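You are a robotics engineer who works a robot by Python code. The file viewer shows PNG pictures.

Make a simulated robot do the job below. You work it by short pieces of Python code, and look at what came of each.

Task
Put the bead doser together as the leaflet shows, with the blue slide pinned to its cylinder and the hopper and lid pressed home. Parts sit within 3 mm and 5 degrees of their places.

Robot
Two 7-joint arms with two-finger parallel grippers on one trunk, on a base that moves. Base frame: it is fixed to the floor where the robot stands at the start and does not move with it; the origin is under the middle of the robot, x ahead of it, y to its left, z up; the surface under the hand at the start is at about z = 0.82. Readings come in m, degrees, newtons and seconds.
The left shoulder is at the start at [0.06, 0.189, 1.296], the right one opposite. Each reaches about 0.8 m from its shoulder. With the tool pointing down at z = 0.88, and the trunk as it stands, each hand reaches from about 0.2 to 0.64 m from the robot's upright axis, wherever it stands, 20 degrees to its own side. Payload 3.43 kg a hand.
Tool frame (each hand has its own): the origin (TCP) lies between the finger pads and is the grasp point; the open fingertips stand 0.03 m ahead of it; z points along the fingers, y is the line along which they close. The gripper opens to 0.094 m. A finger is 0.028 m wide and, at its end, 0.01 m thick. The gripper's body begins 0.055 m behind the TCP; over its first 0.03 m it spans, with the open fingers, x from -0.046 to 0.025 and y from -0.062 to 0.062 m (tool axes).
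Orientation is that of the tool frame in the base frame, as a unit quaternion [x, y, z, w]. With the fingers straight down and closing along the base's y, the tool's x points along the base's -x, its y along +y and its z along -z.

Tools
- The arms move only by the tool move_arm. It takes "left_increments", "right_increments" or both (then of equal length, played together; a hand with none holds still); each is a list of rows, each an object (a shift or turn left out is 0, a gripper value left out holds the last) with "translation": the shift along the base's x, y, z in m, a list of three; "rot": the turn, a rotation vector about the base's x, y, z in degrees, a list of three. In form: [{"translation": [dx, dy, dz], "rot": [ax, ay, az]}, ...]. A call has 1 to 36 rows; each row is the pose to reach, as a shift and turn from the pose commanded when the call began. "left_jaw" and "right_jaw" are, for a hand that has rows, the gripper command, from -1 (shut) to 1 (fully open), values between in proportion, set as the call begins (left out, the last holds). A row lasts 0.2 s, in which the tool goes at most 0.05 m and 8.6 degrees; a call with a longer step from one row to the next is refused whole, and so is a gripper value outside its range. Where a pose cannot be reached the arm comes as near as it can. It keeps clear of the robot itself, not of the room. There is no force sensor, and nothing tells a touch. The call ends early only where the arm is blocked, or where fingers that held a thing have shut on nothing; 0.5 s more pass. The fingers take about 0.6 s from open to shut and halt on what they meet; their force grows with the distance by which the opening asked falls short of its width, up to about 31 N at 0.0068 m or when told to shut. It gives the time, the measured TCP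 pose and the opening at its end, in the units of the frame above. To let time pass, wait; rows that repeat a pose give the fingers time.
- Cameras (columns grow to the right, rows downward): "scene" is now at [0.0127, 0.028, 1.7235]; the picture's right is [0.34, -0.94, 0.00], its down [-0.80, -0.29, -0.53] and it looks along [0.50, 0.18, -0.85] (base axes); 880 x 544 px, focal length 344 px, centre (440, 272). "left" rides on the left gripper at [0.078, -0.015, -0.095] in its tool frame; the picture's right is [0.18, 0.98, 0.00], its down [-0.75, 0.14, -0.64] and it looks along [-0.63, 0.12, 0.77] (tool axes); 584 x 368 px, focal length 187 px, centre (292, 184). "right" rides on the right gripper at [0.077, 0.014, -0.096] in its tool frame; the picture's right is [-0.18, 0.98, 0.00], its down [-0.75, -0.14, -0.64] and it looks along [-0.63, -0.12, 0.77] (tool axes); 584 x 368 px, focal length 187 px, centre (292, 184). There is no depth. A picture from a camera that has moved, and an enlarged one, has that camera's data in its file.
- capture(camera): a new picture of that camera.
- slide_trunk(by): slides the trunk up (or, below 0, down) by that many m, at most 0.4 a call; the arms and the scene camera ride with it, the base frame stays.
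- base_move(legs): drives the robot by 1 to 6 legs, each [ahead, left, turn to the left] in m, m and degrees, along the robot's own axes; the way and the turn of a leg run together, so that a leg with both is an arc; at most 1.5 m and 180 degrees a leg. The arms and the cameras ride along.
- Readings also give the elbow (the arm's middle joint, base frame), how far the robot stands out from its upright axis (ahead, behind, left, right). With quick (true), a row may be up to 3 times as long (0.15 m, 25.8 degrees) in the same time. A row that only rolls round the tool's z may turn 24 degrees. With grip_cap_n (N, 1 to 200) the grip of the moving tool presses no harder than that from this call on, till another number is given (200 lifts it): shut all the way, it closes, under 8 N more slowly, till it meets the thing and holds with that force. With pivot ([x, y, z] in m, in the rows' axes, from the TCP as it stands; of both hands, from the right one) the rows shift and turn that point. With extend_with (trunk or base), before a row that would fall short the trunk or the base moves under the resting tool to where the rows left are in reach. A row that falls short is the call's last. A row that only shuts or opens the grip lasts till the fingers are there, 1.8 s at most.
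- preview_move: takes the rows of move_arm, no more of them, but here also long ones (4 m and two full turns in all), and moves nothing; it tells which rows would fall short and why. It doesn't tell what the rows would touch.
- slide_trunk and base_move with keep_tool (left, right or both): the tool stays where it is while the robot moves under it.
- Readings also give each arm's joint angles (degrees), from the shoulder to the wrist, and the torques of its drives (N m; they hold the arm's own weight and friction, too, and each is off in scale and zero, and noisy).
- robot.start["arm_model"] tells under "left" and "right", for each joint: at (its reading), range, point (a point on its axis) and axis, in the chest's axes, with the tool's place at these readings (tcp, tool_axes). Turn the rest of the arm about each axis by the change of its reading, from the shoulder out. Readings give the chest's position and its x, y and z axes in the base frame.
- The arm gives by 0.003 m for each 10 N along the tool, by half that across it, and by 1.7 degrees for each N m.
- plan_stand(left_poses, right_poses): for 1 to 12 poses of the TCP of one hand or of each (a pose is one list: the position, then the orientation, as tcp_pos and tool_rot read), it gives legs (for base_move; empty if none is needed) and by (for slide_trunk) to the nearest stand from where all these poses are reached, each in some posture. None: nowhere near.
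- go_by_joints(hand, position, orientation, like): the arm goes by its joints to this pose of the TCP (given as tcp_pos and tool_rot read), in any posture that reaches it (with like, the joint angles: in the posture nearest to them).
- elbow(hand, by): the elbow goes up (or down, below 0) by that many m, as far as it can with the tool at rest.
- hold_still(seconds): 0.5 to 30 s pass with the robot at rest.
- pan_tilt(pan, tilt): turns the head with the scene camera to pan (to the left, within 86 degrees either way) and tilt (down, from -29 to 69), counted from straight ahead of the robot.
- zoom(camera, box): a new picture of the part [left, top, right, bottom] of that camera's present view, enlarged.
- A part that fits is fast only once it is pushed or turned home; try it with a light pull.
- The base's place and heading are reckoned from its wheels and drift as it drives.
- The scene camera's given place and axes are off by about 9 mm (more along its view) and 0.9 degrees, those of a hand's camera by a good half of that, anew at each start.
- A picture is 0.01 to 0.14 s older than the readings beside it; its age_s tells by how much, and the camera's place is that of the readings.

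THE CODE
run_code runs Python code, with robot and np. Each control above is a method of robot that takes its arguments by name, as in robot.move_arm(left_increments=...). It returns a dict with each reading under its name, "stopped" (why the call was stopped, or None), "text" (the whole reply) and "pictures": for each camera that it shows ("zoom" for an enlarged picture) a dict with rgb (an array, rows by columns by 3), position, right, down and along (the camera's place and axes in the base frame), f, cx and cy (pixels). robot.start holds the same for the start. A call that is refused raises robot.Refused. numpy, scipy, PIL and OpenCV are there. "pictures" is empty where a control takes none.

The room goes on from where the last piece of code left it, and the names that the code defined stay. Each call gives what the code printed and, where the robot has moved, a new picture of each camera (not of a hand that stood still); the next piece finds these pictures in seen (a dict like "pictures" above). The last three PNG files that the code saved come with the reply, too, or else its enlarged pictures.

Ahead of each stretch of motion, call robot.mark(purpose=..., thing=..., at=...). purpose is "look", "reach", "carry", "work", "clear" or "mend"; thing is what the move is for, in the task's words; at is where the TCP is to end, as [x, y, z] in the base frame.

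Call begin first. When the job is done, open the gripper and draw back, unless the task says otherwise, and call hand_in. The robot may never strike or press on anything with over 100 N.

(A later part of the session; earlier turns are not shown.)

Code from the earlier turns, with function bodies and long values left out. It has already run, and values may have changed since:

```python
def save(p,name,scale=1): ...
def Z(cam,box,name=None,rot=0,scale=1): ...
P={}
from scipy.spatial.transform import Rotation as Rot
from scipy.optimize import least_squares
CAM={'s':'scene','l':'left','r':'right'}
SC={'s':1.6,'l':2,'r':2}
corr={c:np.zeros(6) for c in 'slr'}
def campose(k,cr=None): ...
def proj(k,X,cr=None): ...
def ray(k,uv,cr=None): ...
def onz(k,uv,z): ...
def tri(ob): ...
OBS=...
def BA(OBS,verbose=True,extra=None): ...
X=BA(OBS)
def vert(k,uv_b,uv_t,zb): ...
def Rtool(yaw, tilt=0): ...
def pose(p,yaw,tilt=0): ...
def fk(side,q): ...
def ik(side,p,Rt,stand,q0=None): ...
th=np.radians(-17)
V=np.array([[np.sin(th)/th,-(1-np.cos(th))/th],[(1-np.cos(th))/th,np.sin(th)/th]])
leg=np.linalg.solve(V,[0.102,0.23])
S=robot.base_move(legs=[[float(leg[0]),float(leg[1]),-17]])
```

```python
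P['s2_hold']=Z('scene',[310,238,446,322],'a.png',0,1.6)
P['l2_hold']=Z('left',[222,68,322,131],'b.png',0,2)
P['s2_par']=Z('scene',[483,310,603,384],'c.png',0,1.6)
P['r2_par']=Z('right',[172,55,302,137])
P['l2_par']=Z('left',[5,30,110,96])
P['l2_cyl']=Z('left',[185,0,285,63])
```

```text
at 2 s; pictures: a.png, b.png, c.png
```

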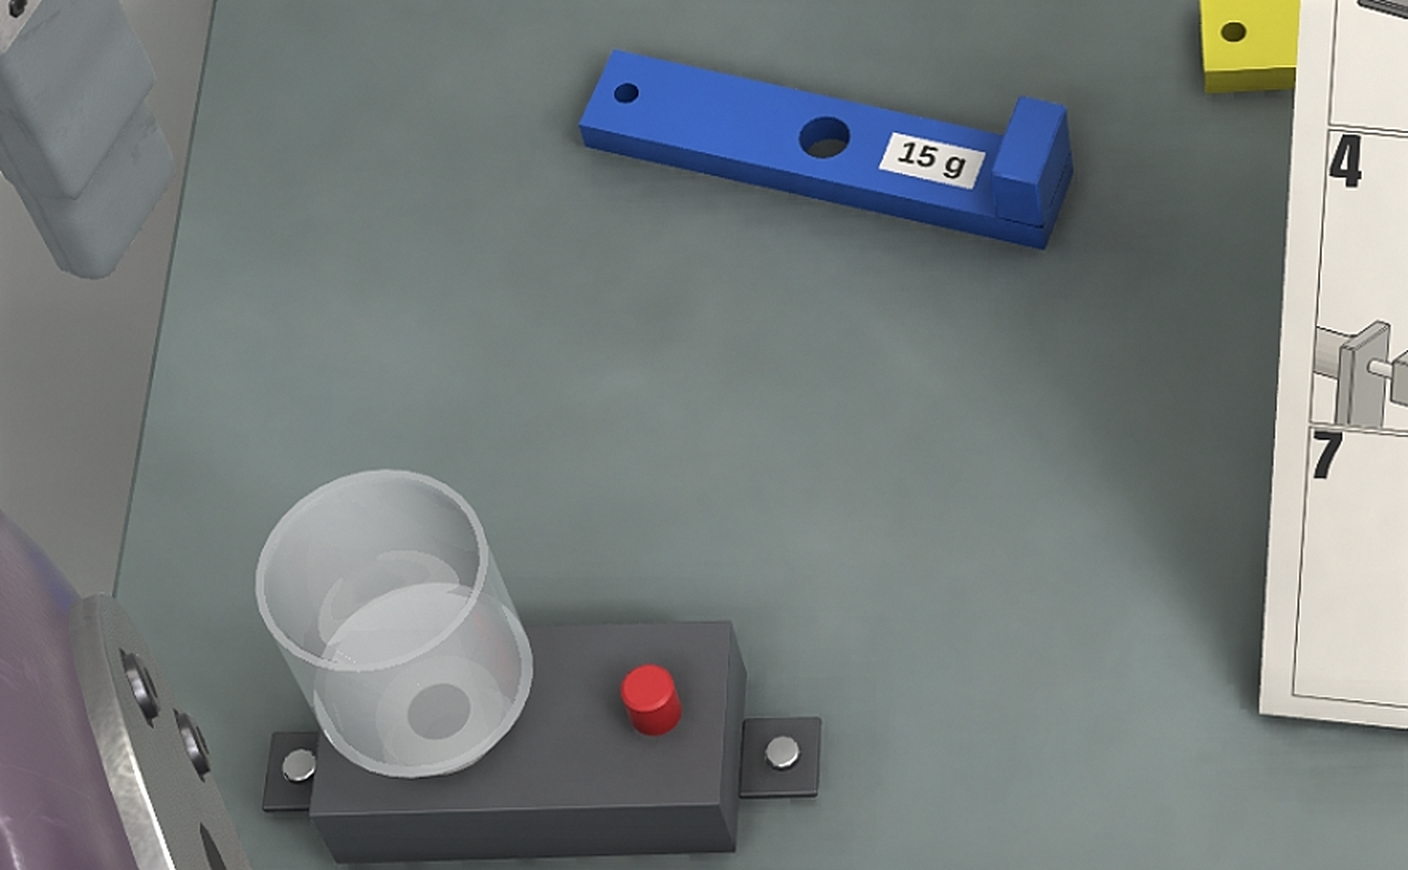

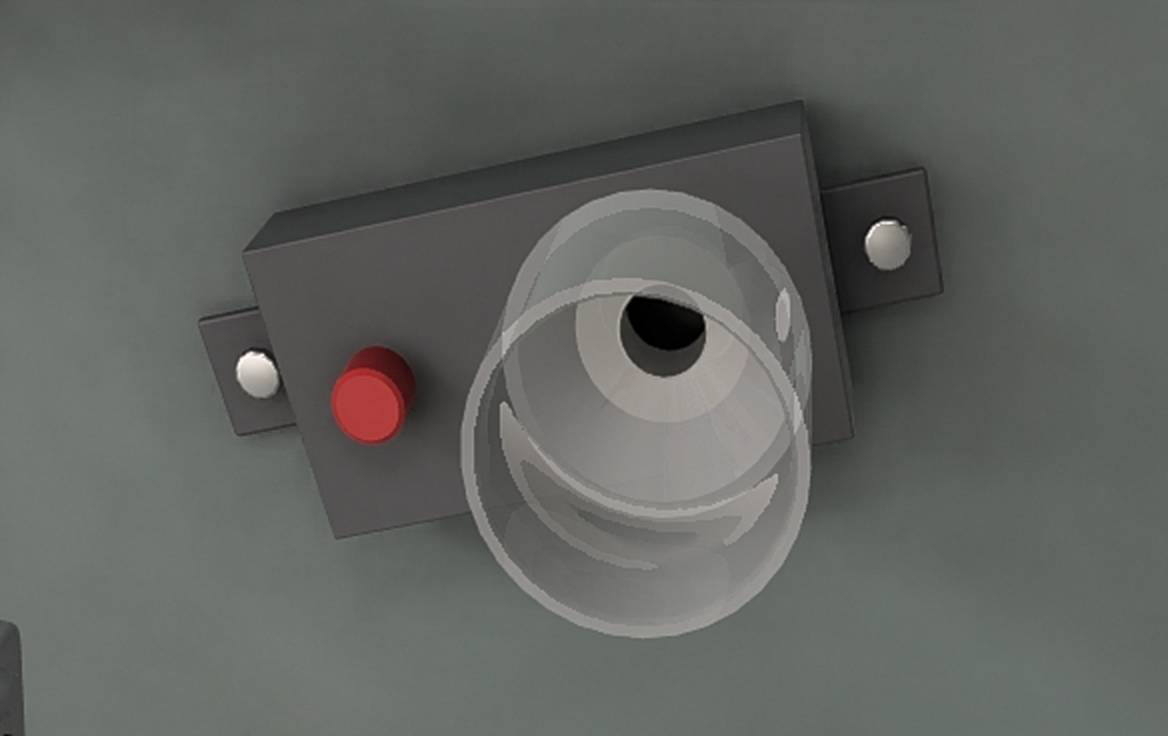

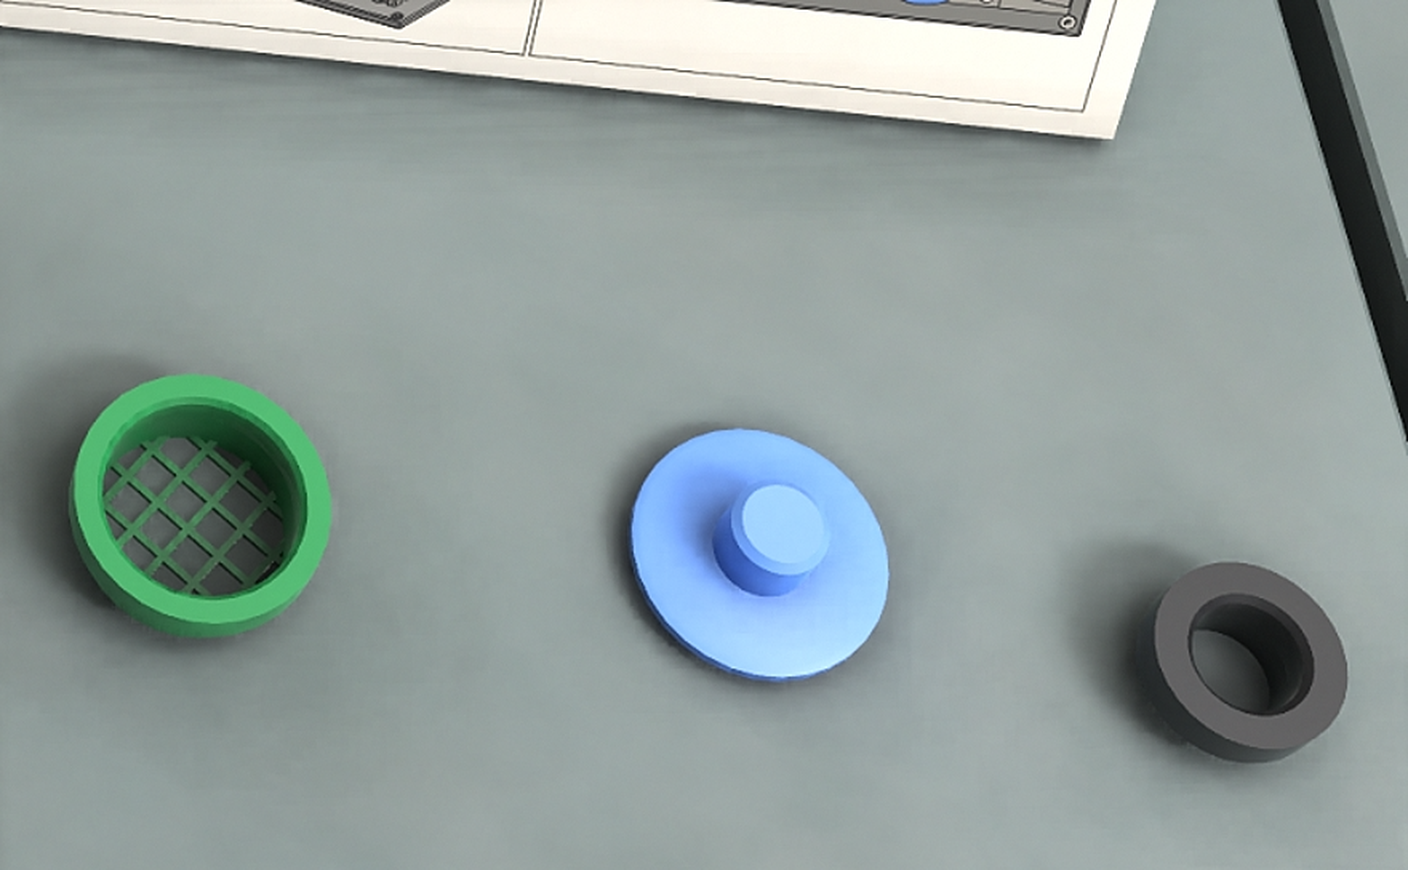

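```python
def camintool(S_,p,side):
    Rt=Rot.from_quat(S_[side+'_tool_rot']).as_matrix(); R=np.array([p['right'],p['down'],p['along']]).T
    return Rt.T@(p['position']-np.array(S_[side+'_tcp_pos'])), np.degrees(Rot.from_matrix(Rt.T@R).as_rotvec())
print(camintool(robot.start,P['l_dos'],'left'),camintool(S,P['l2_dos'],'left'))
print(camintool(robot.start,P['r_dos'],'right'),camintool(S,P['r2_dos'],'right'))
print(S['left_tool_rot'],S['left_tcp_pos'],repr(P['l2_dos']['position'].tolist()))
def add(k,**kw):
    for n,uv in kw.items(): OBS.setdefault(n,{})[k]=uv
add('l2_sl',sl_hole=(832,363.5),sl_big=(590,343),sl_tn=(874,321),sl_tf=(864,411),sl_tnb=(876,296),sl_enb=(311,248),hd_a=(285,323),hd_b=(291,417),hd_c=(348,421),hd_d=(344,326),y_hole=(196,516))
add('r2_sl',sl_hole=(904,282.5),sl_big=(580,353.5),sl_tn=(980,208),sl_tf=(932,333),sl_tnb=(938,186),sl_enb=(207,353),sl_efb=(189,464),hd_a=(288,421),hd_b=(266,538),hd_c=(335,526),hd_d=(360,406))
add('s2_hold',sl_hole=(626,93),sl_big=(824,137),sl_tn=(579,124),sl_tf=(614,49),sl_tnb=(585,147),sl_enb=(1046,250),sl_efb=(1074,172),hd_a=(1039,181),hd_b=(1067,105),hd_c=(1019,96),hd_d=(991,171),y_hole=(1233,32),
    pin=(648,688),h_scr=(782,751),h_scr2=(298,764),h_nm=(719,804),h_fm=(731,621),h_np=(309,815),h_nm_b=(736,851),h_np_b=(337,863),leafL=(1259,714))
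add('s_hold',sl_big=(917,219),sl_tnb=(700,181),sl_enb=(1091,375),sl_efb=(1147,314),hd_a=(1085,296),hd_b=(1141,235),hd_c=(1103,215),hd_d=(1046,276),leafL=(1126,833))
add('l2_hold',pin=(368,405),h_scr=(257,374),h_scr2=(888,245),h_nm=(243,252),h_fm=(336,540),h_np=(801,134),h_nm_b=(275,212),h_np_b=(803,100))
add('r2_dos',pin=(1029,295),h_scr=(816,349),h_nm=(912,229),h_fm=(919,425),h_nm_b=(843,228),leafL=(401,610),bs_nm=(90,68),bs_fm=(175,301),sc_fm=(427,143),tp_fm=(398,196),rail_n_out=(147,72),rail_n_in=(155,97),rail_f_in=(217,281),rail_f_out=(225,302))
add('l2_dos',sc_np=(617,88),sc_fp=(740,359),sc_nm=(242,193),sc_fm=(390,449),tp_np=(638,23),tp_fp=(800,393),tp_nm=(182,153),tp_fm=(385,498),clev=(836,190),bs_fm=(462,526),rail_n_out=(50,209),rail_n_in=(71,245),rail_f_in=(238,508),rail_f_out=(257,537),cl_nm=(750,126),cl_fm=(815,282),cl_np=(921,80),cl_fp=(978,234))
add('s2_dos',sc_np=(602,555),sc_fp=(609,380),sc_nm=(962,544),sc_fm=(960,370),tp_np=(565,592),tp_fp=(574,353),tp_nm=(1000,578),tp_fm=(997,341),clev=(475,479),bs_nm=(1192,713),rail_n_out=(1194,597),rail_n_in=(1193,573),rail_f_in=(1185,381),rail_f_out=(1184,359),cl_nm=(526,529),cl_fm=(529,429),cl_np=(364,533),cl_fp=(369,434),fl_f=(1183,395),h_nm_b=(423,121))
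add('s_dos',cl_nm=(601,381),cl_fm=(636,303),cl_np=(465,347),cl_fp=(502,272),fl_f=(1226,452))
add('l_dos',cl_nm=(571,384),cl_fm=(569,461),cl_np=(700,397),cl_fp=(694,473))
add('r_dos',cl_nm=(696,349),cl_fm=(667,426),cl_np=(824,317),cl_fp=(789,397),fl_f=(160,554))
add('r2_dos',fl_f=(211,276))
stn={}; W0=np.zeros(3)
NOM={}
def nominal(k):
    if k not in NOM:
        p=P[k]; R=np.array([p['right'],p['down'],p['along']]).T; U,_,Vt=np.linalg.svd(R); NOM[k]=(np.array(p['position']),U@Vt)
    return NOM[k]
def campose(k,cr=None,st=None,w0=None):
    t,R=nominal(k); c=(cr or corr)[k[0]]; s=k.split('_')[0]; w=W0 if w0 is None else w0
    n=(stn if st is None else st).get(s,np.zeros(6))
    t=t+R@c[:3]+n[:3]; R=Rot.from_rotvec(n[3:]).as_matrix()@R@Rot.from_rotvec(c[3:]).as_matrix()
    if len(s)==1:
        Rw=Rot.from_rotvec([0,0,w[2]]).as_matrix(); t=Rw@t+np.array([w[0],w[1],0]); R=Rw@R
    return t,R
LEVEL=[['sc_fp','sc_fm','sc_np','sc_nm'],['tp_fp','tp_fm','tp_np','tp_nm'],['bs_np','bs_nm','bs_fm'],['rail_n_out','rail_n_in','rail_f_in','rail_f_out'],['h_nm_b','h_np_b','sl_tnb','sl_enb','sl_efb'],['leaf','leafL'],['sl_hole','sl_big','sl_tn','sl_tf','y_hole'],['hd_a','hd_b','hd_c','hd_d'],['clev','cl_nm','cl_fm','cl_np','cl_fp']]
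SN=np.array([.0004]*3+[np.radians(.08)]*3)
from scipy.sparse import lil_matrix
def BA(verbose=True,show=None):
    global W0,X
    names=[n for n in OBS if len(OBS[n])>=2]; idx={n:i for i,n in enumerate(names)}
    X0=np.array([tri(OBS[n]) for n in names]); keys=sorted({k for n in names for k in OBS[n]}); sts=sorted({k.split('_')[0] for k in keys})
    x0=np.concatenate([corr[c] for c in 'slr']+[W0]+[stn.get(s,np.zeros(6)) for s in sts]+[X0.ravel()]); o=21+6*len(sts)
    sig={'s':np.array([.005,.005,.008]+[np.radians(.6)]*3),'l':np.array([.003,.003,.0045]+[np.radians(.35)]*3)}; sig['r']=sig['l']
    D={k:(np.array([idx[n] for n in names if k in OBS[n]]),np.array([OBS[n][k] for n in names if k in OBS[n]],float)) for k in keys}
    def unpack(x): return {c:x[6*i:6*i+6] for i,c in enumerate('slr')},x[18:21],{s:x[21+6*i:27+6*i] for i,s in enumerate(sts)},x[o:].reshape(-1,3)
    def res(x):
        cr,w,st,XX=unpack(x); out=[cr[c]/sig[c] for c in 'slr']+[w/np.array([.01,.01,.02])]+[st[s]/SN for s in sts]
        for k in keys:
            t,R=campose(k,cr,st,w); p=P[k]; q=(XX[D[k][0]]-t)@R
            out.append(((np.array([p['cx'],p['cy']])+p['f']*q[:,:2]/q[:,2:])*SC[k[0]]-D[k][1]).ravel()/1.2)
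        for g in LEVEL:
            z=np.array([XX[idx[n],2] for n in g if n in idx]); out.append((z-z.mean())/0.0003)
        for f in EXTRA: out.append(f(cr))
        return np.concatenate(out)
    s=least_squares(res,x0,x_scale=0.01,loss='soft_l1',f_scale=2)
    cr,W0,st,XX=unpack(s.x); corr.update(cr); stn.update(st); X=dict(zip(names,XX))
    sd=np.sqrt(np.diag(np.linalg.inv(s.jac.T@s.jac)))
    for i,c in enumerate('slr'): print(c,np.round(corr[c][:3]*1000,2),np.round(np.degrees(corr[c][3:]),2),'sd',np.round(sd[6*i:6*i+3]*1000,2),np.round(np.degrees(sd[6*i+3:6*i+6]),2))
    print('W0',W0,'cost',s.cost)
    if verbose:
        for s_ in sts[-8:] if show else sts: print(s_,np.round(stn[s_][:3]*1000,2),np.round(np.degrees(stn[s_][3:]),2))
        for n in names:
            if show and n not in show: continue
            e={k:np.linalg.norm(proj(k,X[n])-uv) for k,uv in OBS[n].items()}; km=max(e,key=e.get); print(n,X[n],km,round(e[km],1))
EXTRA=[]
BA()
```

```text
(array([ 0.0807, -0.0138, -0.0951]), array([-33.3957, -27.6196,  75.7396])) (array([ 0.0782, -0.0156, -0.0952]), array([-33.0957, -27.4776,  75.9559]))
(array([ 0.0782,  0.0159, -0.0953]), array([-29.1053, -34.9208,  96.1227])) (array([ 0.0772,  0.014 , -0.094 ]), array([-28.8372, -34.9002,  95.9733]))
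[0.154, 0.988, -0.002, 0.0] [0.5143, 0.5441, 1.21] [0.4351, 0.5534, 1.3052]
s [-3.41 -2.16  2.08] [0.02 0.49 0.33] sd [2.63 2.33 5.  ] [0.11 0.16 0.21]
l [-0.19  2.28 -2.11] [0.1  0.19 0.06] sd [2.74 2.3  3.21] [0.12 0.17 0.19]
r [-1.78 -2.57  2.21] [-0.33  0.44 -0.05] sd [2.59 2.28 3.28] [0.11 0.17 0.19]
W0 [ 0.0012 -0.0004 -0.0007] cost 92.29573954214824
l [ 0.16 -0.27  0.1 ] [-0.02  0.03 -0.02]
l2 [-0.06  0.3  -0.07] [ 0.02 -0.03  0.03]
r [-0.02  0.22 -0.31] [-0.02  0.02  0.06]
r2 [-0.07 -0.23  0.27] [ 0.02 -0.05 -0.05]
s [-0.14  0.04  0.09] [0.   0.01 0.  ]
s2 [ 0.13 -0.06 -0.08] [-0.01 -0.01 -0.01]
sc_fp [0.4271 0.3682 0.9176] r_dos 1.4
sc_fm [0.4318 0.2954 0.9176] r_dos 2.0
sc_np [0.3898 0.3659 0.9177] l_dos 2.2
sc_nm [0.3945 0.293  0.9177] r_dos 1.3
tp_fp [0.4332 0.3763 0.9164] l2_dos 1.0
tp_fm [0.439  0.2882 0.9161] l2_dos 1.6
tp_np [0.3826 0.373  0.9163] l_dos 1.9
tp_nm [0.3883 0.2848 0.9159] s_dos 1.8
clev [0.4067 0.3947 0.9129] s_dos 1.5
bs_np [0.3678 0.5168 0.8338] r_dos 1.0
bs_nm [0.3859 0.2439 0.8339] r2_dos 1.0
bs_fm [0.4468 0.2478 0.8339] r_dos 1.9
bc_np [0.3588 0.524  0.8309] r_dos 2.0
rail_n_out [0.3907 0.2452 0.9013] l_dos 1.4
rail_n_in [0.3957 0.2454 0.9014] s_dos 1.7
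rail_f_out [0.442  0.2486 0.9014] s_dos 1.4
rail_f_in [0.437  0.2481 0.9014] s_dos 0.6
h_scr [0.553  0.4218 0.8302] r_hold 1.3
pin [0.551  0.4524 0.8712] l_hold 1.3
h_nm [0.5251 0.4323 0.8558] s_hold 2.5
h_fm [0.5797 0.4358 0.8559] r_hold 2.1
h_np [0.5182 0.54   0.8556] s2_hold 1.2
h_nm_b [0.5252 0.4323 0.8247] l2_hold 2.2
h_np_b [0.5181 0.5402 0.8247] r_hold 1.5
sl_hole [0.7705 0.4942 0.8362] s_hold 1.0
sl_tn [0.7583 0.5069 0.8361] r_hold 1.9
sl_tf [0.787  0.5005 0.8363] r_hold 0.9
lid [ 0.4314 -0.0231  0.8513] l_par 1.1
sieve [0.4343 0.1049 0.8479] s_par 1.6
ring [ 0.4075 -0.1234  0.8465] r_par 0.8
leaf [ 0.5374 -0.1222  0.8301] l_par 1.2
sl_big [0.7562 0.4317 0.8362] s2_hold 0.6
sl_tnb [0.7583 0.5071 0.8244] r2_sl 1.0
sl_enb [0.7253 0.3627 0.8246] s2_hold 1.1
hd_a [0.7258 0.3631 0.8587] s2_hold 3.5
hd_b [0.7541 0.3563 0.859 ] l2_sl 0.9
hd_c [0.7576 0.3703 0.8589] s2_hold 1.9
hd_d [0.729  0.3771 0.8586] s2_hold 2.6
y_hole [0.8008 0.3093 0.8362] l2_sl 0.4
sl_efb [0.754  0.3562 0.8246] s_hold 1.3
h_scr2 [0.5444 0.5541 0.831 ] s2_hold 0.6
leafL [0.5694 0.2909 0.8301] s2_hold 1.3
cl_nm [0.3967 0.3831 0.9123] l2_dos 2.0
cl_fm [0.418  0.3847 0.9126] r_dos 2.0
cl_np [0.3946 0.4159 0.9125] l_dos 2.3
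cl_fp [0.4154 0.4174 0.9127] s2_dos 1.5
fl_f [0.4364 0.2482 0.8948] r_dos 2.7
at 2 s; pictures: none, as the robot has not moved
```

```python
P['l2_fa']=Z('left',[150,110,290,205],'a.png',0,2)
P['l2_fb']=Z('left',[300,135,440,230],'b.png',0,2)
P['s2_fl']=Z('scene',[265,185,345,275],'c.png',0,1.6)
print(robot.start['pictures']['left']['position'])
```

```text
[0.2142 0.4079 1.306 ]
at 2 s; pictures: a.png, b.png, c.png
```

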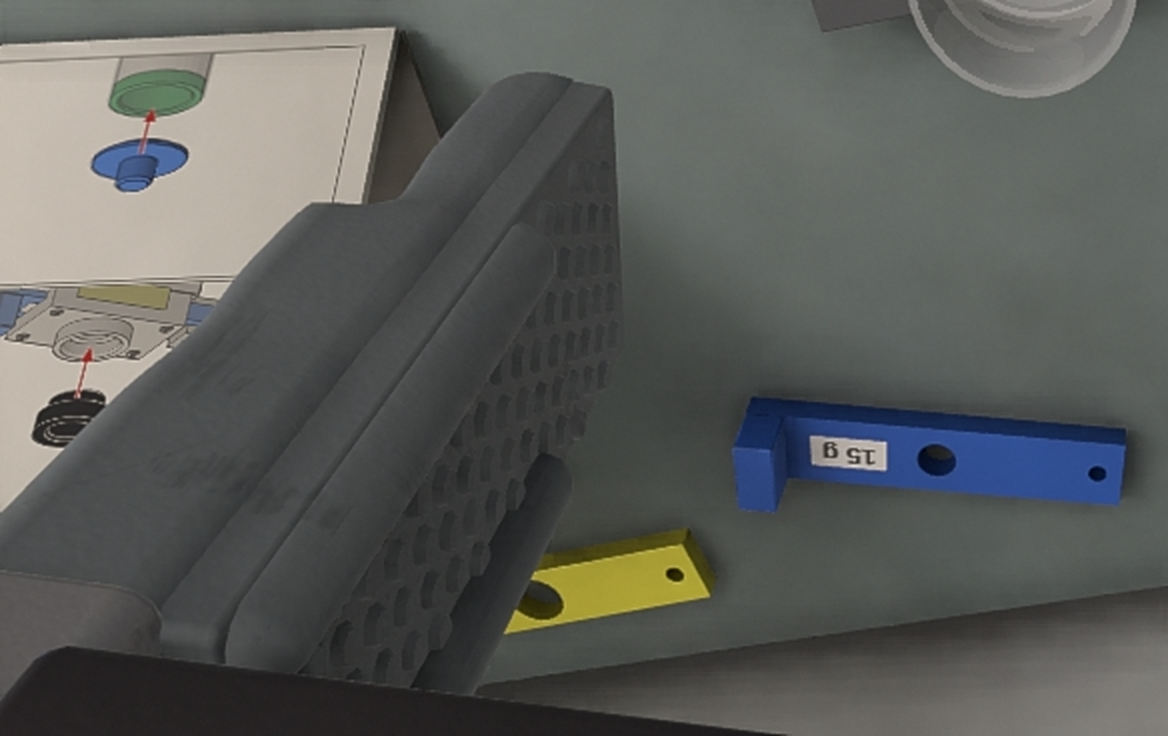

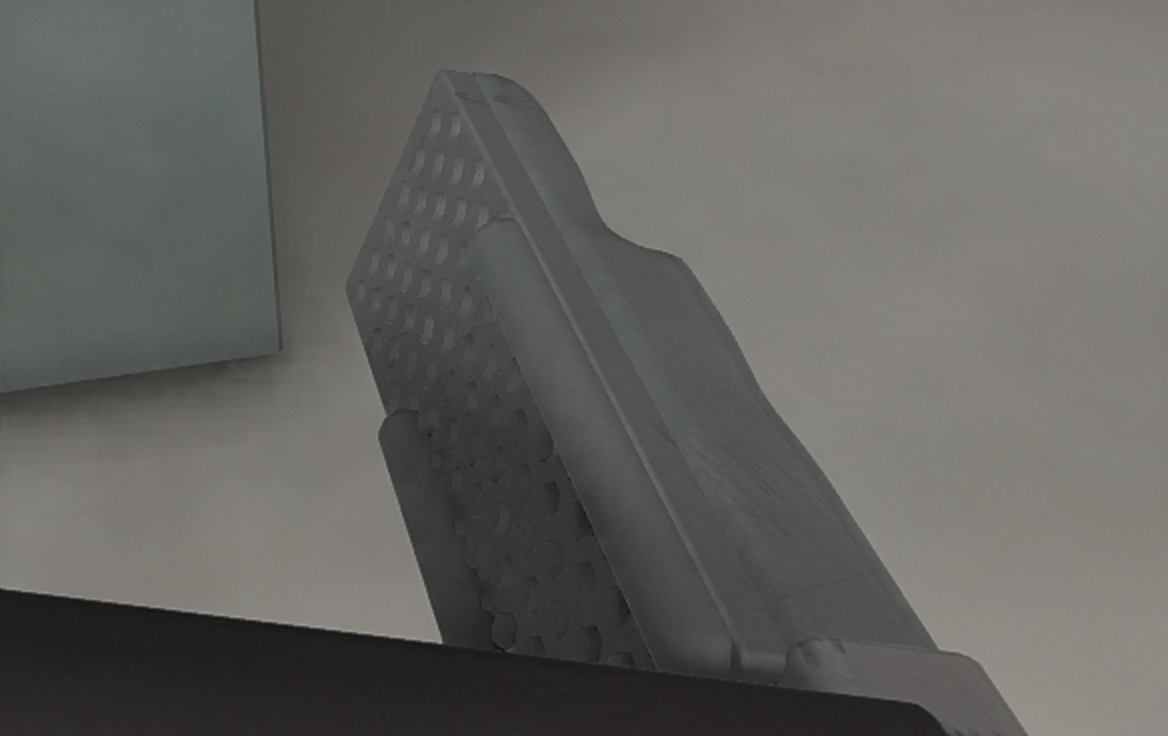

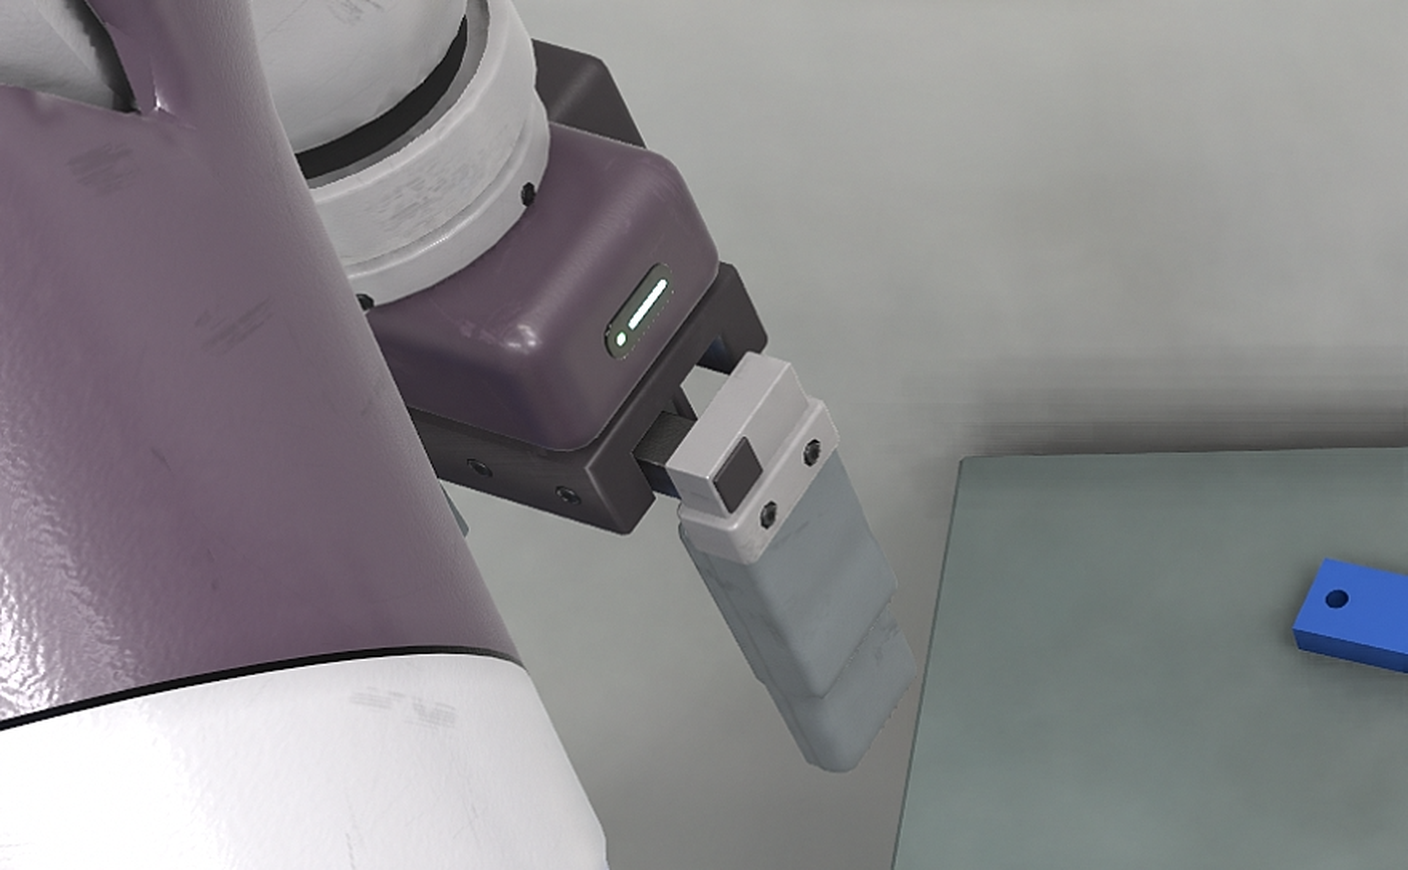

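```python
def mount(c):
    az=np.radians(10.67)*(1 if c=='l' else -1); el=np.arccos(0.7669)
    right=np.array([np.sin(az),np.cos(az),0]); along=np.array([-np.sin(el)*np.cos(az),np.sin(el)*np.sin(az),np.cos(el)]); down=np.cross(along,right)
    return np.array([0.0776,-0.0146*np.sign(az),-0.0953]),np.array([right,down,along]).T
def toolof(k,use_st=False):
    t,R=nominal(k); tm,Rm=mount(k[0])
    if use_st:
        n=stn.get(k.split('_')[0],np.zeros(6)); t=t+n[:3]; R=Rot.from_rotvec(n[3:]).as_matrix()@R
    Rt=R@Rm.T; return t-Rt@tm,Rt
def tray(k,uv,cr=None):
    tm,Rm=mount(k[0]); c=(cr or corr)[k[0]]; p=P[k]; u,v=np.array(uv)/SC[k[0]]
    return tm+Rm@c[:3], Rm@Rot.from_rotvec(c[3:]).as_matrix()@np.array([(u-p['cx'])/p['f'],(v-p['cy'])/p['f'],1])
def ton(k,uv,ax,val,cr=None):
    t,d=tray(k,uv,cr); return t+d*(val-t[ax])/d[ax]
for k in ['l_dos','r_dos','l2_dos','r2_dos']: t,R=toolof(k); print(k,t,Rot.from_matrix(R).as_quat())
for k,uv,y in [('l2_fa',(611,87),-.047),('l2_fa',(622,322),-.047),('l2_fb',(440,69),.047),('l2_fb',(346,291),.047)]:
    print(k,ton(k,uv,1,y),ton(k,uv,2,0.03))
for k,uv in [('l2_fa',(573,80)),('l2_fb',(476,72)),('l2_fa',(520,222)),('l2_fb',(513,218)),('l2_fa',(556,255)),('l2_fb',(474,240)),('l2_fa',(400,198)),('l2_fb',(606,228)),('l2_fa',(310,203)),('l2_fb',(683,260))]: print(k,uv,ton(k,uv,0,0.014))
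P['r2_fa']=Z('right',[150,135,290,230],'a.png',0,2)
P['r2_fb']=Z('right',[310,112,450,207],'b.png',0,2)
P['s2_fr']=Z('scene',[465,235,565,315],'c.png',0,1.6)
```

```text
l_dos [0.2919 0.4224 1.2107] [-0.0001  1.     -0.0007  0.0003]
r_dos [0.3499 0.0148 1.199 ] [ 0.      1.     -0.0002 -0.    ]
l2_dos [0.5131 0.5433 1.2097] [ 0.1545  0.988  -0.0021 -0.0014]
r2_dos [0.4438 0.1387 1.1978] [ 0.153   0.9882 -0.0018 -0.0017]
l2_fa [ 0.027  -0.047   0.0129] [ 0.0193 -0.0519  0.03  ]
l2_fa [ 0.0057 -0.047   0.013 ] [-0.0052 -0.0519  0.03  ]
l2_fb [0.0148 0.047  0.0399] [0.0193 0.0426 0.03  ]
l2_fb [-0.0143  0.047   0.0393] [-0.0081  0.0428  0.03  ]
l2_fa (573, 80) [ 0.014  -0.059   0.0418]
l2_fb (476, 72) [0.014  0.0521 0.0425]
l2_fa (520, 222) [ 0.014  -0.0548  0.0127]
l2_fb (513, 218) [0.014  0.0473 0.0129]
l2_fa (556, 255) [ 0.014  -0.0507  0.0084]
l2_fb (474, 240) [0.014  0.0421 0.0079]
l2_fa (400, 198) [ 0.014  -0.0646  0.0134]
l2_fb (606, 228) [0.014  0.0568 0.0138]
l2_fa (310, 203) [ 0.014  -0.0704  0.0103]
l2_fb (683, 260) [0.014  0.0632 0.0103]
at 2 s; pictures: a.png, b.png, c.png
```

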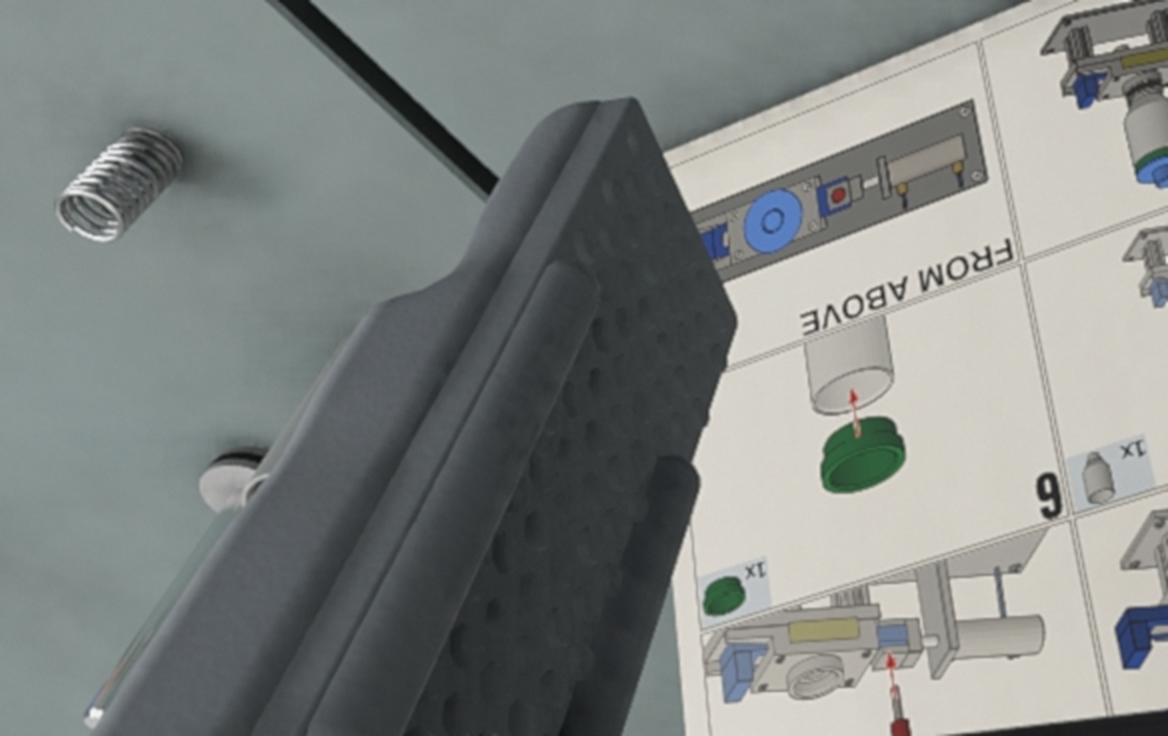

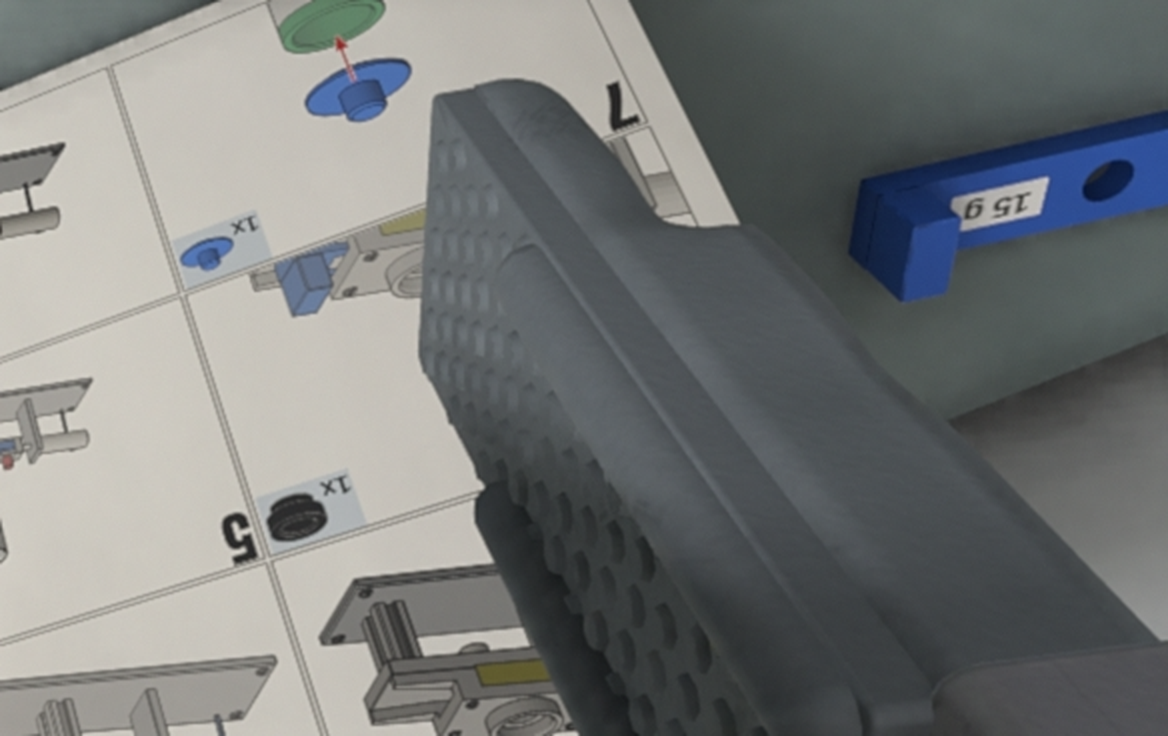

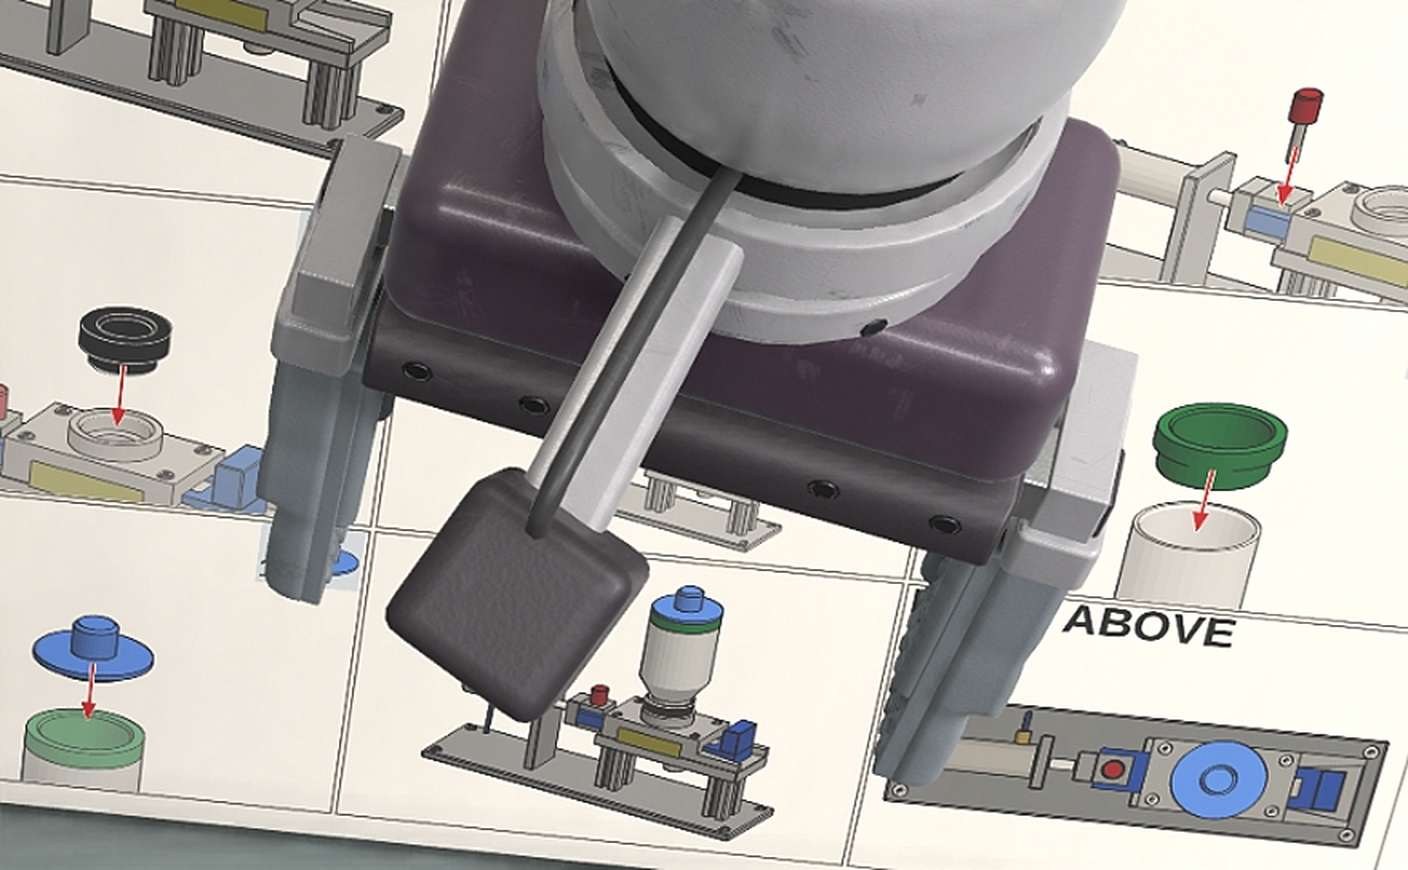

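```python
FING=[('l2_fa',(611,87),(.014,-.047)),('l2_fb',(440,69),(.014,.047)),('l2_fb',(346,291),(-.014,.047)),
      ('r2_fa',(635,96),(.014,-.047)),('r2_fa',(738,322),(-.014,-.047)),('r2_fb',(435,94),(.014,.047)),('r2_fb',(419,358),(-.014,.047))]
for k,uv,xy in FING: print(k,ton(k,uv,2,0.03),xy)
def fing(cr): return np.concatenate([(ton(k,uv,2,0.03,cr)[:2]-xy)/0.0003 for k,uv,xy in FING])
EXTRA[:]=[fing]
BA()
for k,uv,xy in FING: print(k,ton(k,uv,2,0.03),xy)
```

```text
l2_fa [ 0.0193 -0.0519  0.03  ] (0.014, -0.047)
l2_fb [0.0193 0.0426 0.03  ] (0.014, 0.047)
l2_fb [-0.0081  0.0428  0.03  ] (-0.014, 0.047)
r2_fa [ 0.0201 -0.0457  0.03  ] (0.014, -0.047)
r2_fa [-0.0074 -0.0458  0.03  ] (-0.014, -0.047)
r2_fb [0.0202 0.0501 0.03  ] (0.014, 0.047)
r2_fb [-0.0072  0.05    0.03  ] (-0.014, 0.047)
s [-0.04 -6.09 -2.45] [0.09 0.45 0.32] sd [1.21 1.16 1.03] [0.1  0.1  0.09]
l [3.16 6.7  2.81] [0.04 0.24 0.08] sd [0.34 0.35 0.49] [0.11 0.1  0.08]
r [-2.85  2.09  8.47] [-0.38  0.51 -0.03] sd [0.3  0.31 0.44] [0.1  0.1  0.09]
W0 [-0.0016 -0.0051 -0.0008] cost 104.8073593975933
l [ 0.23 -0.27 -0.02] [-0.04  0.03 -0.01]
l2 [ 0.01  0.29 -0.04] [ 0.02 -0.03  0.04]
r [-0.1   0.21 -0.3 ] [-0.04  0.04  0.07]
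r2 [-0.14 -0.2   0.35] [ 0.03 -0.04 -0.04]
s [-0.13  0.04  0.06] [-0.    0.01  0.01]
s2 [ 0.13 -0.07 -0.04] [-0.   -0.01 -0.01]
sc_fp [0.4345 0.3676 0.9093] r_dos 1.4
sc_fm [0.4394 0.2934 0.9093] r_dos 2.0
sc_np [0.3965 0.3652 0.9094] l_dos 2.2
sc_nm [0.4014 0.2909 0.9094] r_dos 1.3
tp_fp [0.4407 0.3758 0.9082] l2_dos 1.1
tp_fm [0.4467 0.2861 0.9078] l2_dos 1.6
tp_np [0.3892 0.3724 0.9081] l_dos 1.9
tp_nm [0.3951 0.2826 0.9076] s_dos 1.8
clev [0.4137 0.3945 0.9046] s_dos 1.6
bs_np [0.3741 0.519  0.824 ] r_dos 0.9
bs_nm [0.3926 0.241  0.8241] s2_dos 0.9
bs_fm [0.4547 0.245  0.8241] r_dos 1.9
bc_np [0.365  0.5263 0.8211] r_dos 2.1
rail_n_out [0.3975 0.2423 0.8926] l_dos 1.4
rail_n_in [0.4026 0.2425 0.8928] s_dos 1.7
rail_f_out [0.4497 0.2458 0.8928] s_dos 1.4
rail_f_in [0.4446 0.2453 0.8928] s_dos 0.6
h_scr [0.5628 0.4223 0.8205] r_hold 1.3
pin [0.5607 0.4534 0.8623] l_hold 1.4
h_nm [0.5343 0.4329 0.8466] s_hold 2.5
h_fm [0.5899 0.4366 0.8467] r_hold 2.1
h_np [0.5273 0.5426 0.8465] s2_hold 1.1
h_nm_b [0.5344 0.433  0.815 ] l2_hold 2.3
h_np_b [0.5271 0.5428 0.8151] r_hold 1.4
sl_hole [0.7843 0.4961 0.8269] s_hold 1.0
sl_tn [0.7718 0.5091 0.8268] r_hold 1.9
sl_tf [0.8011 0.5025 0.827 ] r_hold 0.9
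lid [ 0.439  -0.0308  0.8417] l_par 1.2
sieve [0.442  0.0994 0.8383] s_par 1.6
ring [ 0.4148 -0.1329  0.8367] r_par 0.6
leaf [ 0.547  -0.1316  0.8202] l_par 1.2
sl_big [0.7696 0.4325 0.8269] r2_sl 0.6
sl_tnb [0.7719 0.5093 0.8148] s_hold 0.9
sl_enb [0.7383 0.3622 0.815 ] s2_hold 1.0
hd_a [0.7387 0.3625 0.8497] s2_hold 3.4
hd_b [0.7676 0.3557 0.85  ] l2_sl 0.9
hd_c [0.7712 0.37   0.8499] s2_hold 2.0
hd_d [0.742  0.3769 0.8496] s2_hold 2.6
y_hole [0.8152 0.3078 0.8269] l2_sl 0.4
sl_efb [0.7675 0.3556 0.815 ] s_hold 1.3
h_scr2 [0.5539 0.557  0.8214] s2_hold 0.5
leafL [0.5796 0.289  0.8202] s2_hold 1.2
cl_nm [0.4035 0.3827 0.904 ] l2_dos 2.1
cl_fm [0.4253 0.3844 0.9043] r_dos 2.0
cl_np [0.4014 0.4161 0.9042] l_dos 2.3
cl_fp [0.4226 0.4176 0.9044] s2_dos 1.5
fl_f [0.444  0.2454 0.8861] r_dos 2.7
l2_fa [ 0.0138 -0.047   0.03  ] (0.014, -0.047)
l2_fb [0.0137 0.0469 0.03  ] (0.014, 0.047)
l2_fb [-0.0135  0.0471  0.03  ] (-0.014, 0.047)
r2_fa [ 0.0135 -0.0471  0.03  ] (0.014, -0.047)
r2_fa [-0.0136 -0.0472  0.03  ] (-0.014, -0.047)
r2_fb [0.0137 0.0472 0.03  ] (0.014, 0.047)
r2_fb [-0.0133  0.0472  0.03  ] (-0.014, 0.047)
at 2 s; pictures: none, as the robot has not moved
```

```python
from scipy.spatial.transform import Slerp
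SIDE={'l':'left','r':'right'}
CMD={}
for c,k in (('l','l2_dos'),('r','r2_dos')):
    t,R=toolof(k); CMD[c]=(t.copy(),Rot.from_matrix(R))
def polyline(pts,rad):
    pts=[np.array(p,float) for p in pts]; out=[pts[0]]
    for i in range(1,len(pts)-1):
        a,b,c=pts[i-1],pts[i],pts[i+1]; la=np.linalg.norm(b-a); lb=np.linalg.norm(c-b); r=rad[i-1] if np.ndim(rad) else rad
        p0=b+(a-b)/la*min(r,la/2); p2=b+(c-b)/lb*min(r,lb/2)
        for u in np.linspace(0,1,15): out.append((1-u)**2*p0+2*u*(1-u)*b+u*u*p2)
    out.append(pts[-1]); return np.array(out)
def plan(c,way,R1=None,vmax=0.04,acc=0.008,rad=0.04,turn=(0,1),v0=None,dec=None,n=None):
    p0,R0=CMD[c]; R1=R0 if R1 is None else R1
    L=polyline([p0]+list(way),rad); s=np.r_[0,np.cumsum(np.linalg.norm(np.diff(L,axis=0),axis=1))]; T=s[-1]
    g=np.linspace(0,T,2001); gm=(g[1:]+g[:-1])/2
    v=np.minimum(vmax,np.minimum(np.sqrt(2*acc*gm),np.sqrt(2*(dec or acc)*(T-gm)))); tt=np.r_[0,np.cumsum(np.diff(g)/v)]
    rv=(R1*R0.inv()).as_rotvec(degrees=True); N=n or max(1,int(np.ceil(tt[-1])))
    while True:
        si=np.interp(np.linspace(0,tt[-1],N+1)[1:],tt,g)
        u=np.clip((si/T-turn[0])/(turn[1]-turn[0]),0,1); u=u*u*(3-2*u) if turn!=(0,1) else u
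        if np.max(np.diff(np.r_[0,u]))*np.linalg.norm(rv)<8.3: break
        N+=1
    return [dict(translation=[float(np.interp(x,s,L[:,j])-p0[j]) for j in range(3)],rot=(rv*w).tolist()) for x,w in zip(si,u)]
def jaw(w): return float(np.clip(2*w/0.094-1,-1,1))
NST=[2]
def go(l=None,r=None,lj=None,rj=None,**kw):
    global S
    if l and r:
        n=max(len(l),len(r)); l=l+[l[-1]]*(n-len(l)); r=r+[r[-1]]*(n-len(r))
    a={}
    if l: a['left_increments']=l
    if r: a['right_increments']=r
    if lj is not None: a['left_jaw']=lj
    if rj is not None: a['right_jaw']=rj
    S=robot.move_arm(**a,**kw); NST[0]+=1
    print('station',NST[0],'rows',len(l or r),'t',S['t'],'stopped',S['stopped'],'trunk',S['trunk travel left (down, up)'])
    if S['stopped']: print(S['text'])
    for c,rows in (('l',l),('r',r)):
        if not rows: continue
        CMD[c]=(CMD[c][0]+np.array(rows[-1].get('translation',[0,0,0])),Rot.from_rotvec(rows[-1].get('rot',[0,0,0]),degrees=True)*CMD[c][1])
        report(c)
def report(c):
    k=f'{c}{NST[0]}_all'; sd=SIDE[c]; P[k]=S['pictures'][sd] if sd in S['pictures'] else robot.capture(camera=sd)['pictures'][sd]; NOM.pop(k,None)
    t,R=toolof(k)
    print(' ',c,'cmd',CMD[c][0],'cam-cmd mm',np.round((t-CMD[c][0])*1000,1),'read-cmd',np.round((np.array(S[sd+'_tcp_pos'])-CMD[c][0])*1000,1),'gap',S[sd+'_finger_gap'])
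    e=lambda Rr:np.round((Rr*Rtool(0).inv()).as_euler('zyx',degrees=True),2)
    print('    yaw,ry,rx cmd',e(CMD[c][1]),'cam',e(Rot.from_matrix(R)),'read',e(Rot.from_quat(S[sd+'_tool_rot'])))
    print('    q',S[sd+'_joint angles'],'tau',S[sd+'_joint torques'])
rows=plan('l',[[0.752,0.368,1.0],[0.755,0.366,0.86]],Rtool(-12.9))
print(len(rows),robot.preview_move(left_increments=rows)['text'])
```

```text
18 every row is in reach
at 2 s; pictures: scene
```

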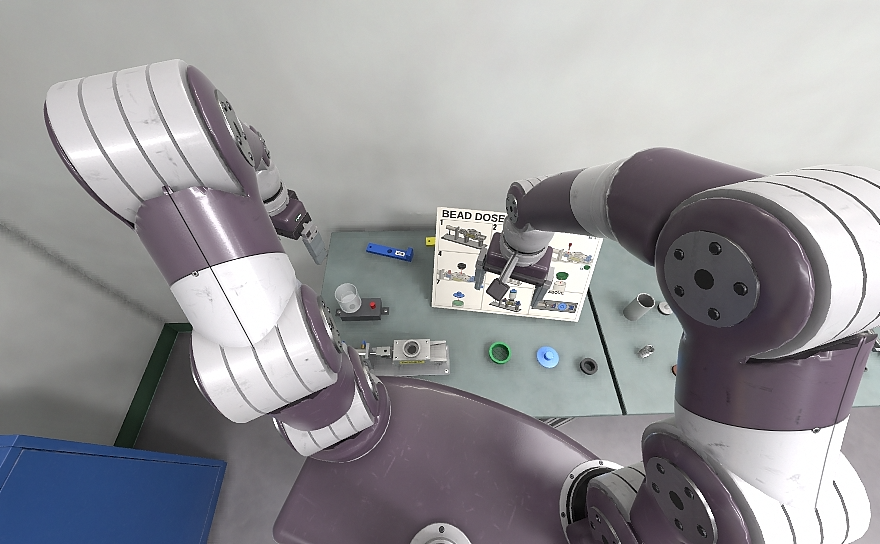

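```python
tgt=[0.750,0.367,0.93]
robot.mark(purpose='reach',thing='blue slide',at=tgt)
go(l=plan('l',[[0.735,0.385,1.0],tgt],Rtool(-12.9)),lj=jaw(0.04))
def Zat(name,Xw,half,file=None):
    # zoom round a world point ; half = half width in px of the full picture
    c=name[0]; k=name.split('_')[0]+'_all'
    if k not in P: P[k]=robot.capture(camera=CAM[c])['pictures'][CAM[c]]
    u,v=proj(k,Xw)/SC[c]; H,W=P[k]['rgb'].shape[:2]; hh=half*H/W
    u=np.clip(u,half,W-half); v=np.clip(v,hh,H-hh)
    P[name]=Z(CAM[c],[int(round(u-half)),int(round(v-hh)),int(round(u+half)),int(round(v+hh))],file,0,SC[c]); NOM.pop(name,None)
Zat('l3_sl',X['sl_big']+[0,-0.01,0.005],110,'a.png')
for n in ['sl_hole','sl_big','sl_tn','sl_tf','sl_tnb','sl_enb','hd_a','hd_b','hd_c','hd_d']: print(n,proj('l3_sl',X[n]).round())
```

```text
station 3 rows 16 t 6.7 stopped None trunk [-0.868, 0.122]
  l cmd [0.75  0.367 0.93 ] cam-cmd mm [-2.2 -3.   1.5] read-cmd [-0.8 -3.3  1.1] gap 0.04
    yaw,ry,rx cmd [-12.9   0.   -0. ] cam [-13.21   0.22   0.2 ] read [-12.97   0.09   0.24]
    q [14.6, 74.7, 15.0, 44.9, -0.4, 45.4, -9.7] tau [0.59, -18.2, -9.46, -3.16, -0.16, 0.02, 0.15]
sl_hole [902. 406.]
sl_big [625. 356.]
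sl_tn [981. 350.]
sl_tf [906. 470.]
sl_tnb [955. 328.]
sl_enb [291. 202.]
hd_a [290. 263.]
hd_b [264. 413.]
hd_c [337. 425.]
hd_d [370. 278.]
at 7 s; pictures: scene, left, a.png
```

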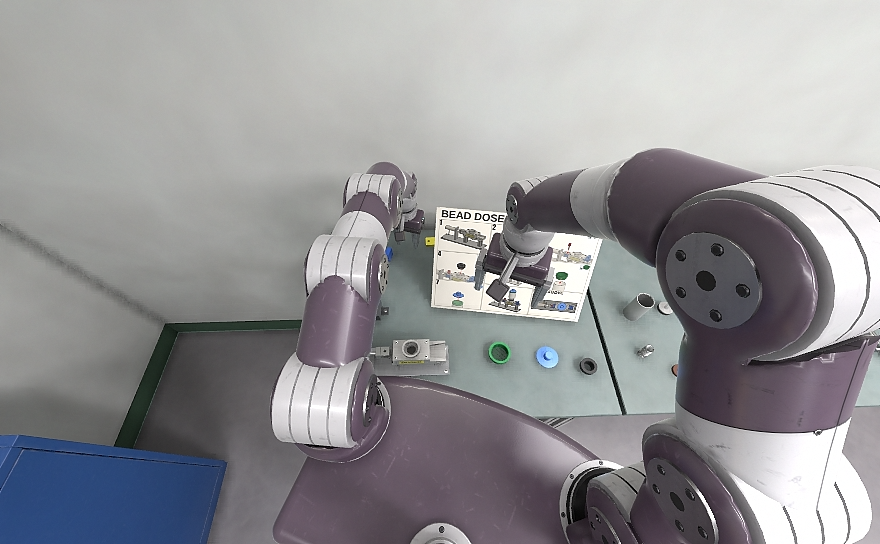

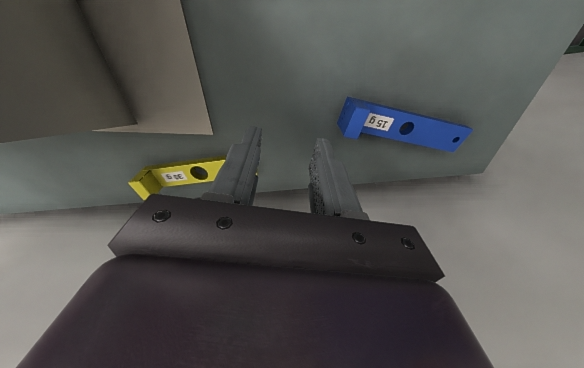

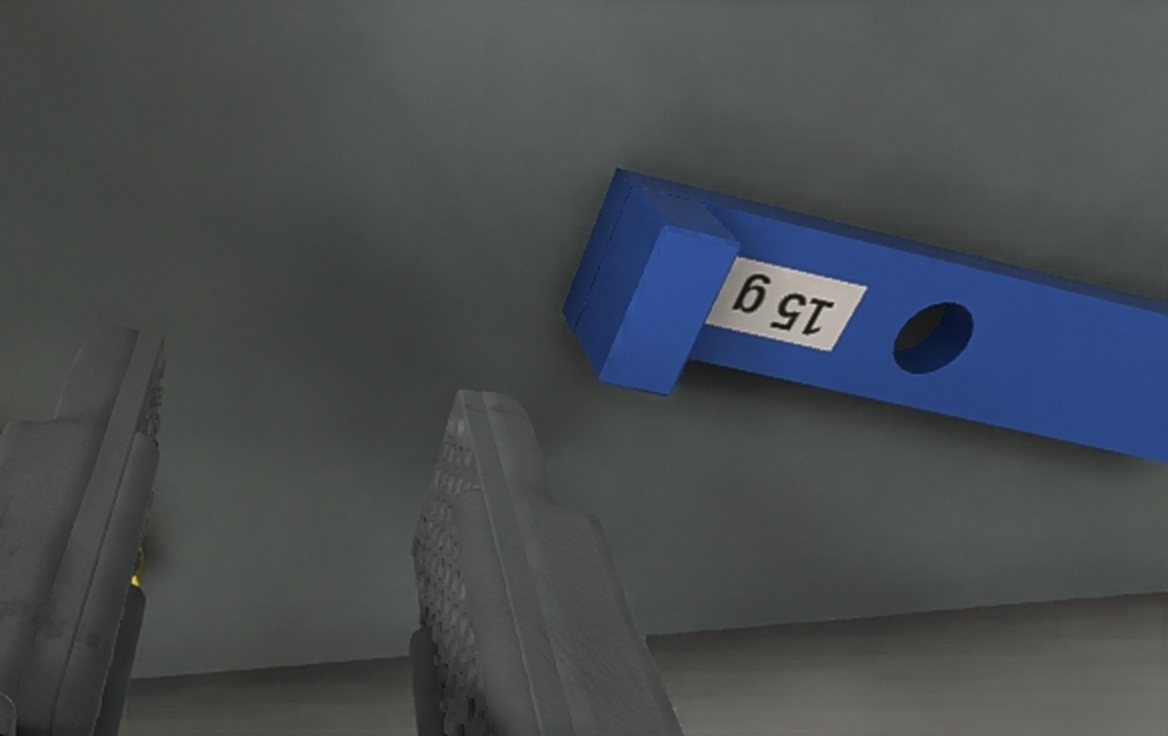

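```python
P['l3_sl']=Z('left',[325,75,485,176],'a.png',0,2); NOM.pop('l3_sl',None)
P['r3_sl']=Z('right',[410,95,530,171],'b.png',0,2)
P['s3_sl']=Z('scene',[345,190,485,276],'c.png',0,1.6)
```

```text
at 7 s; pictures: a.png, b.png, c.png
```

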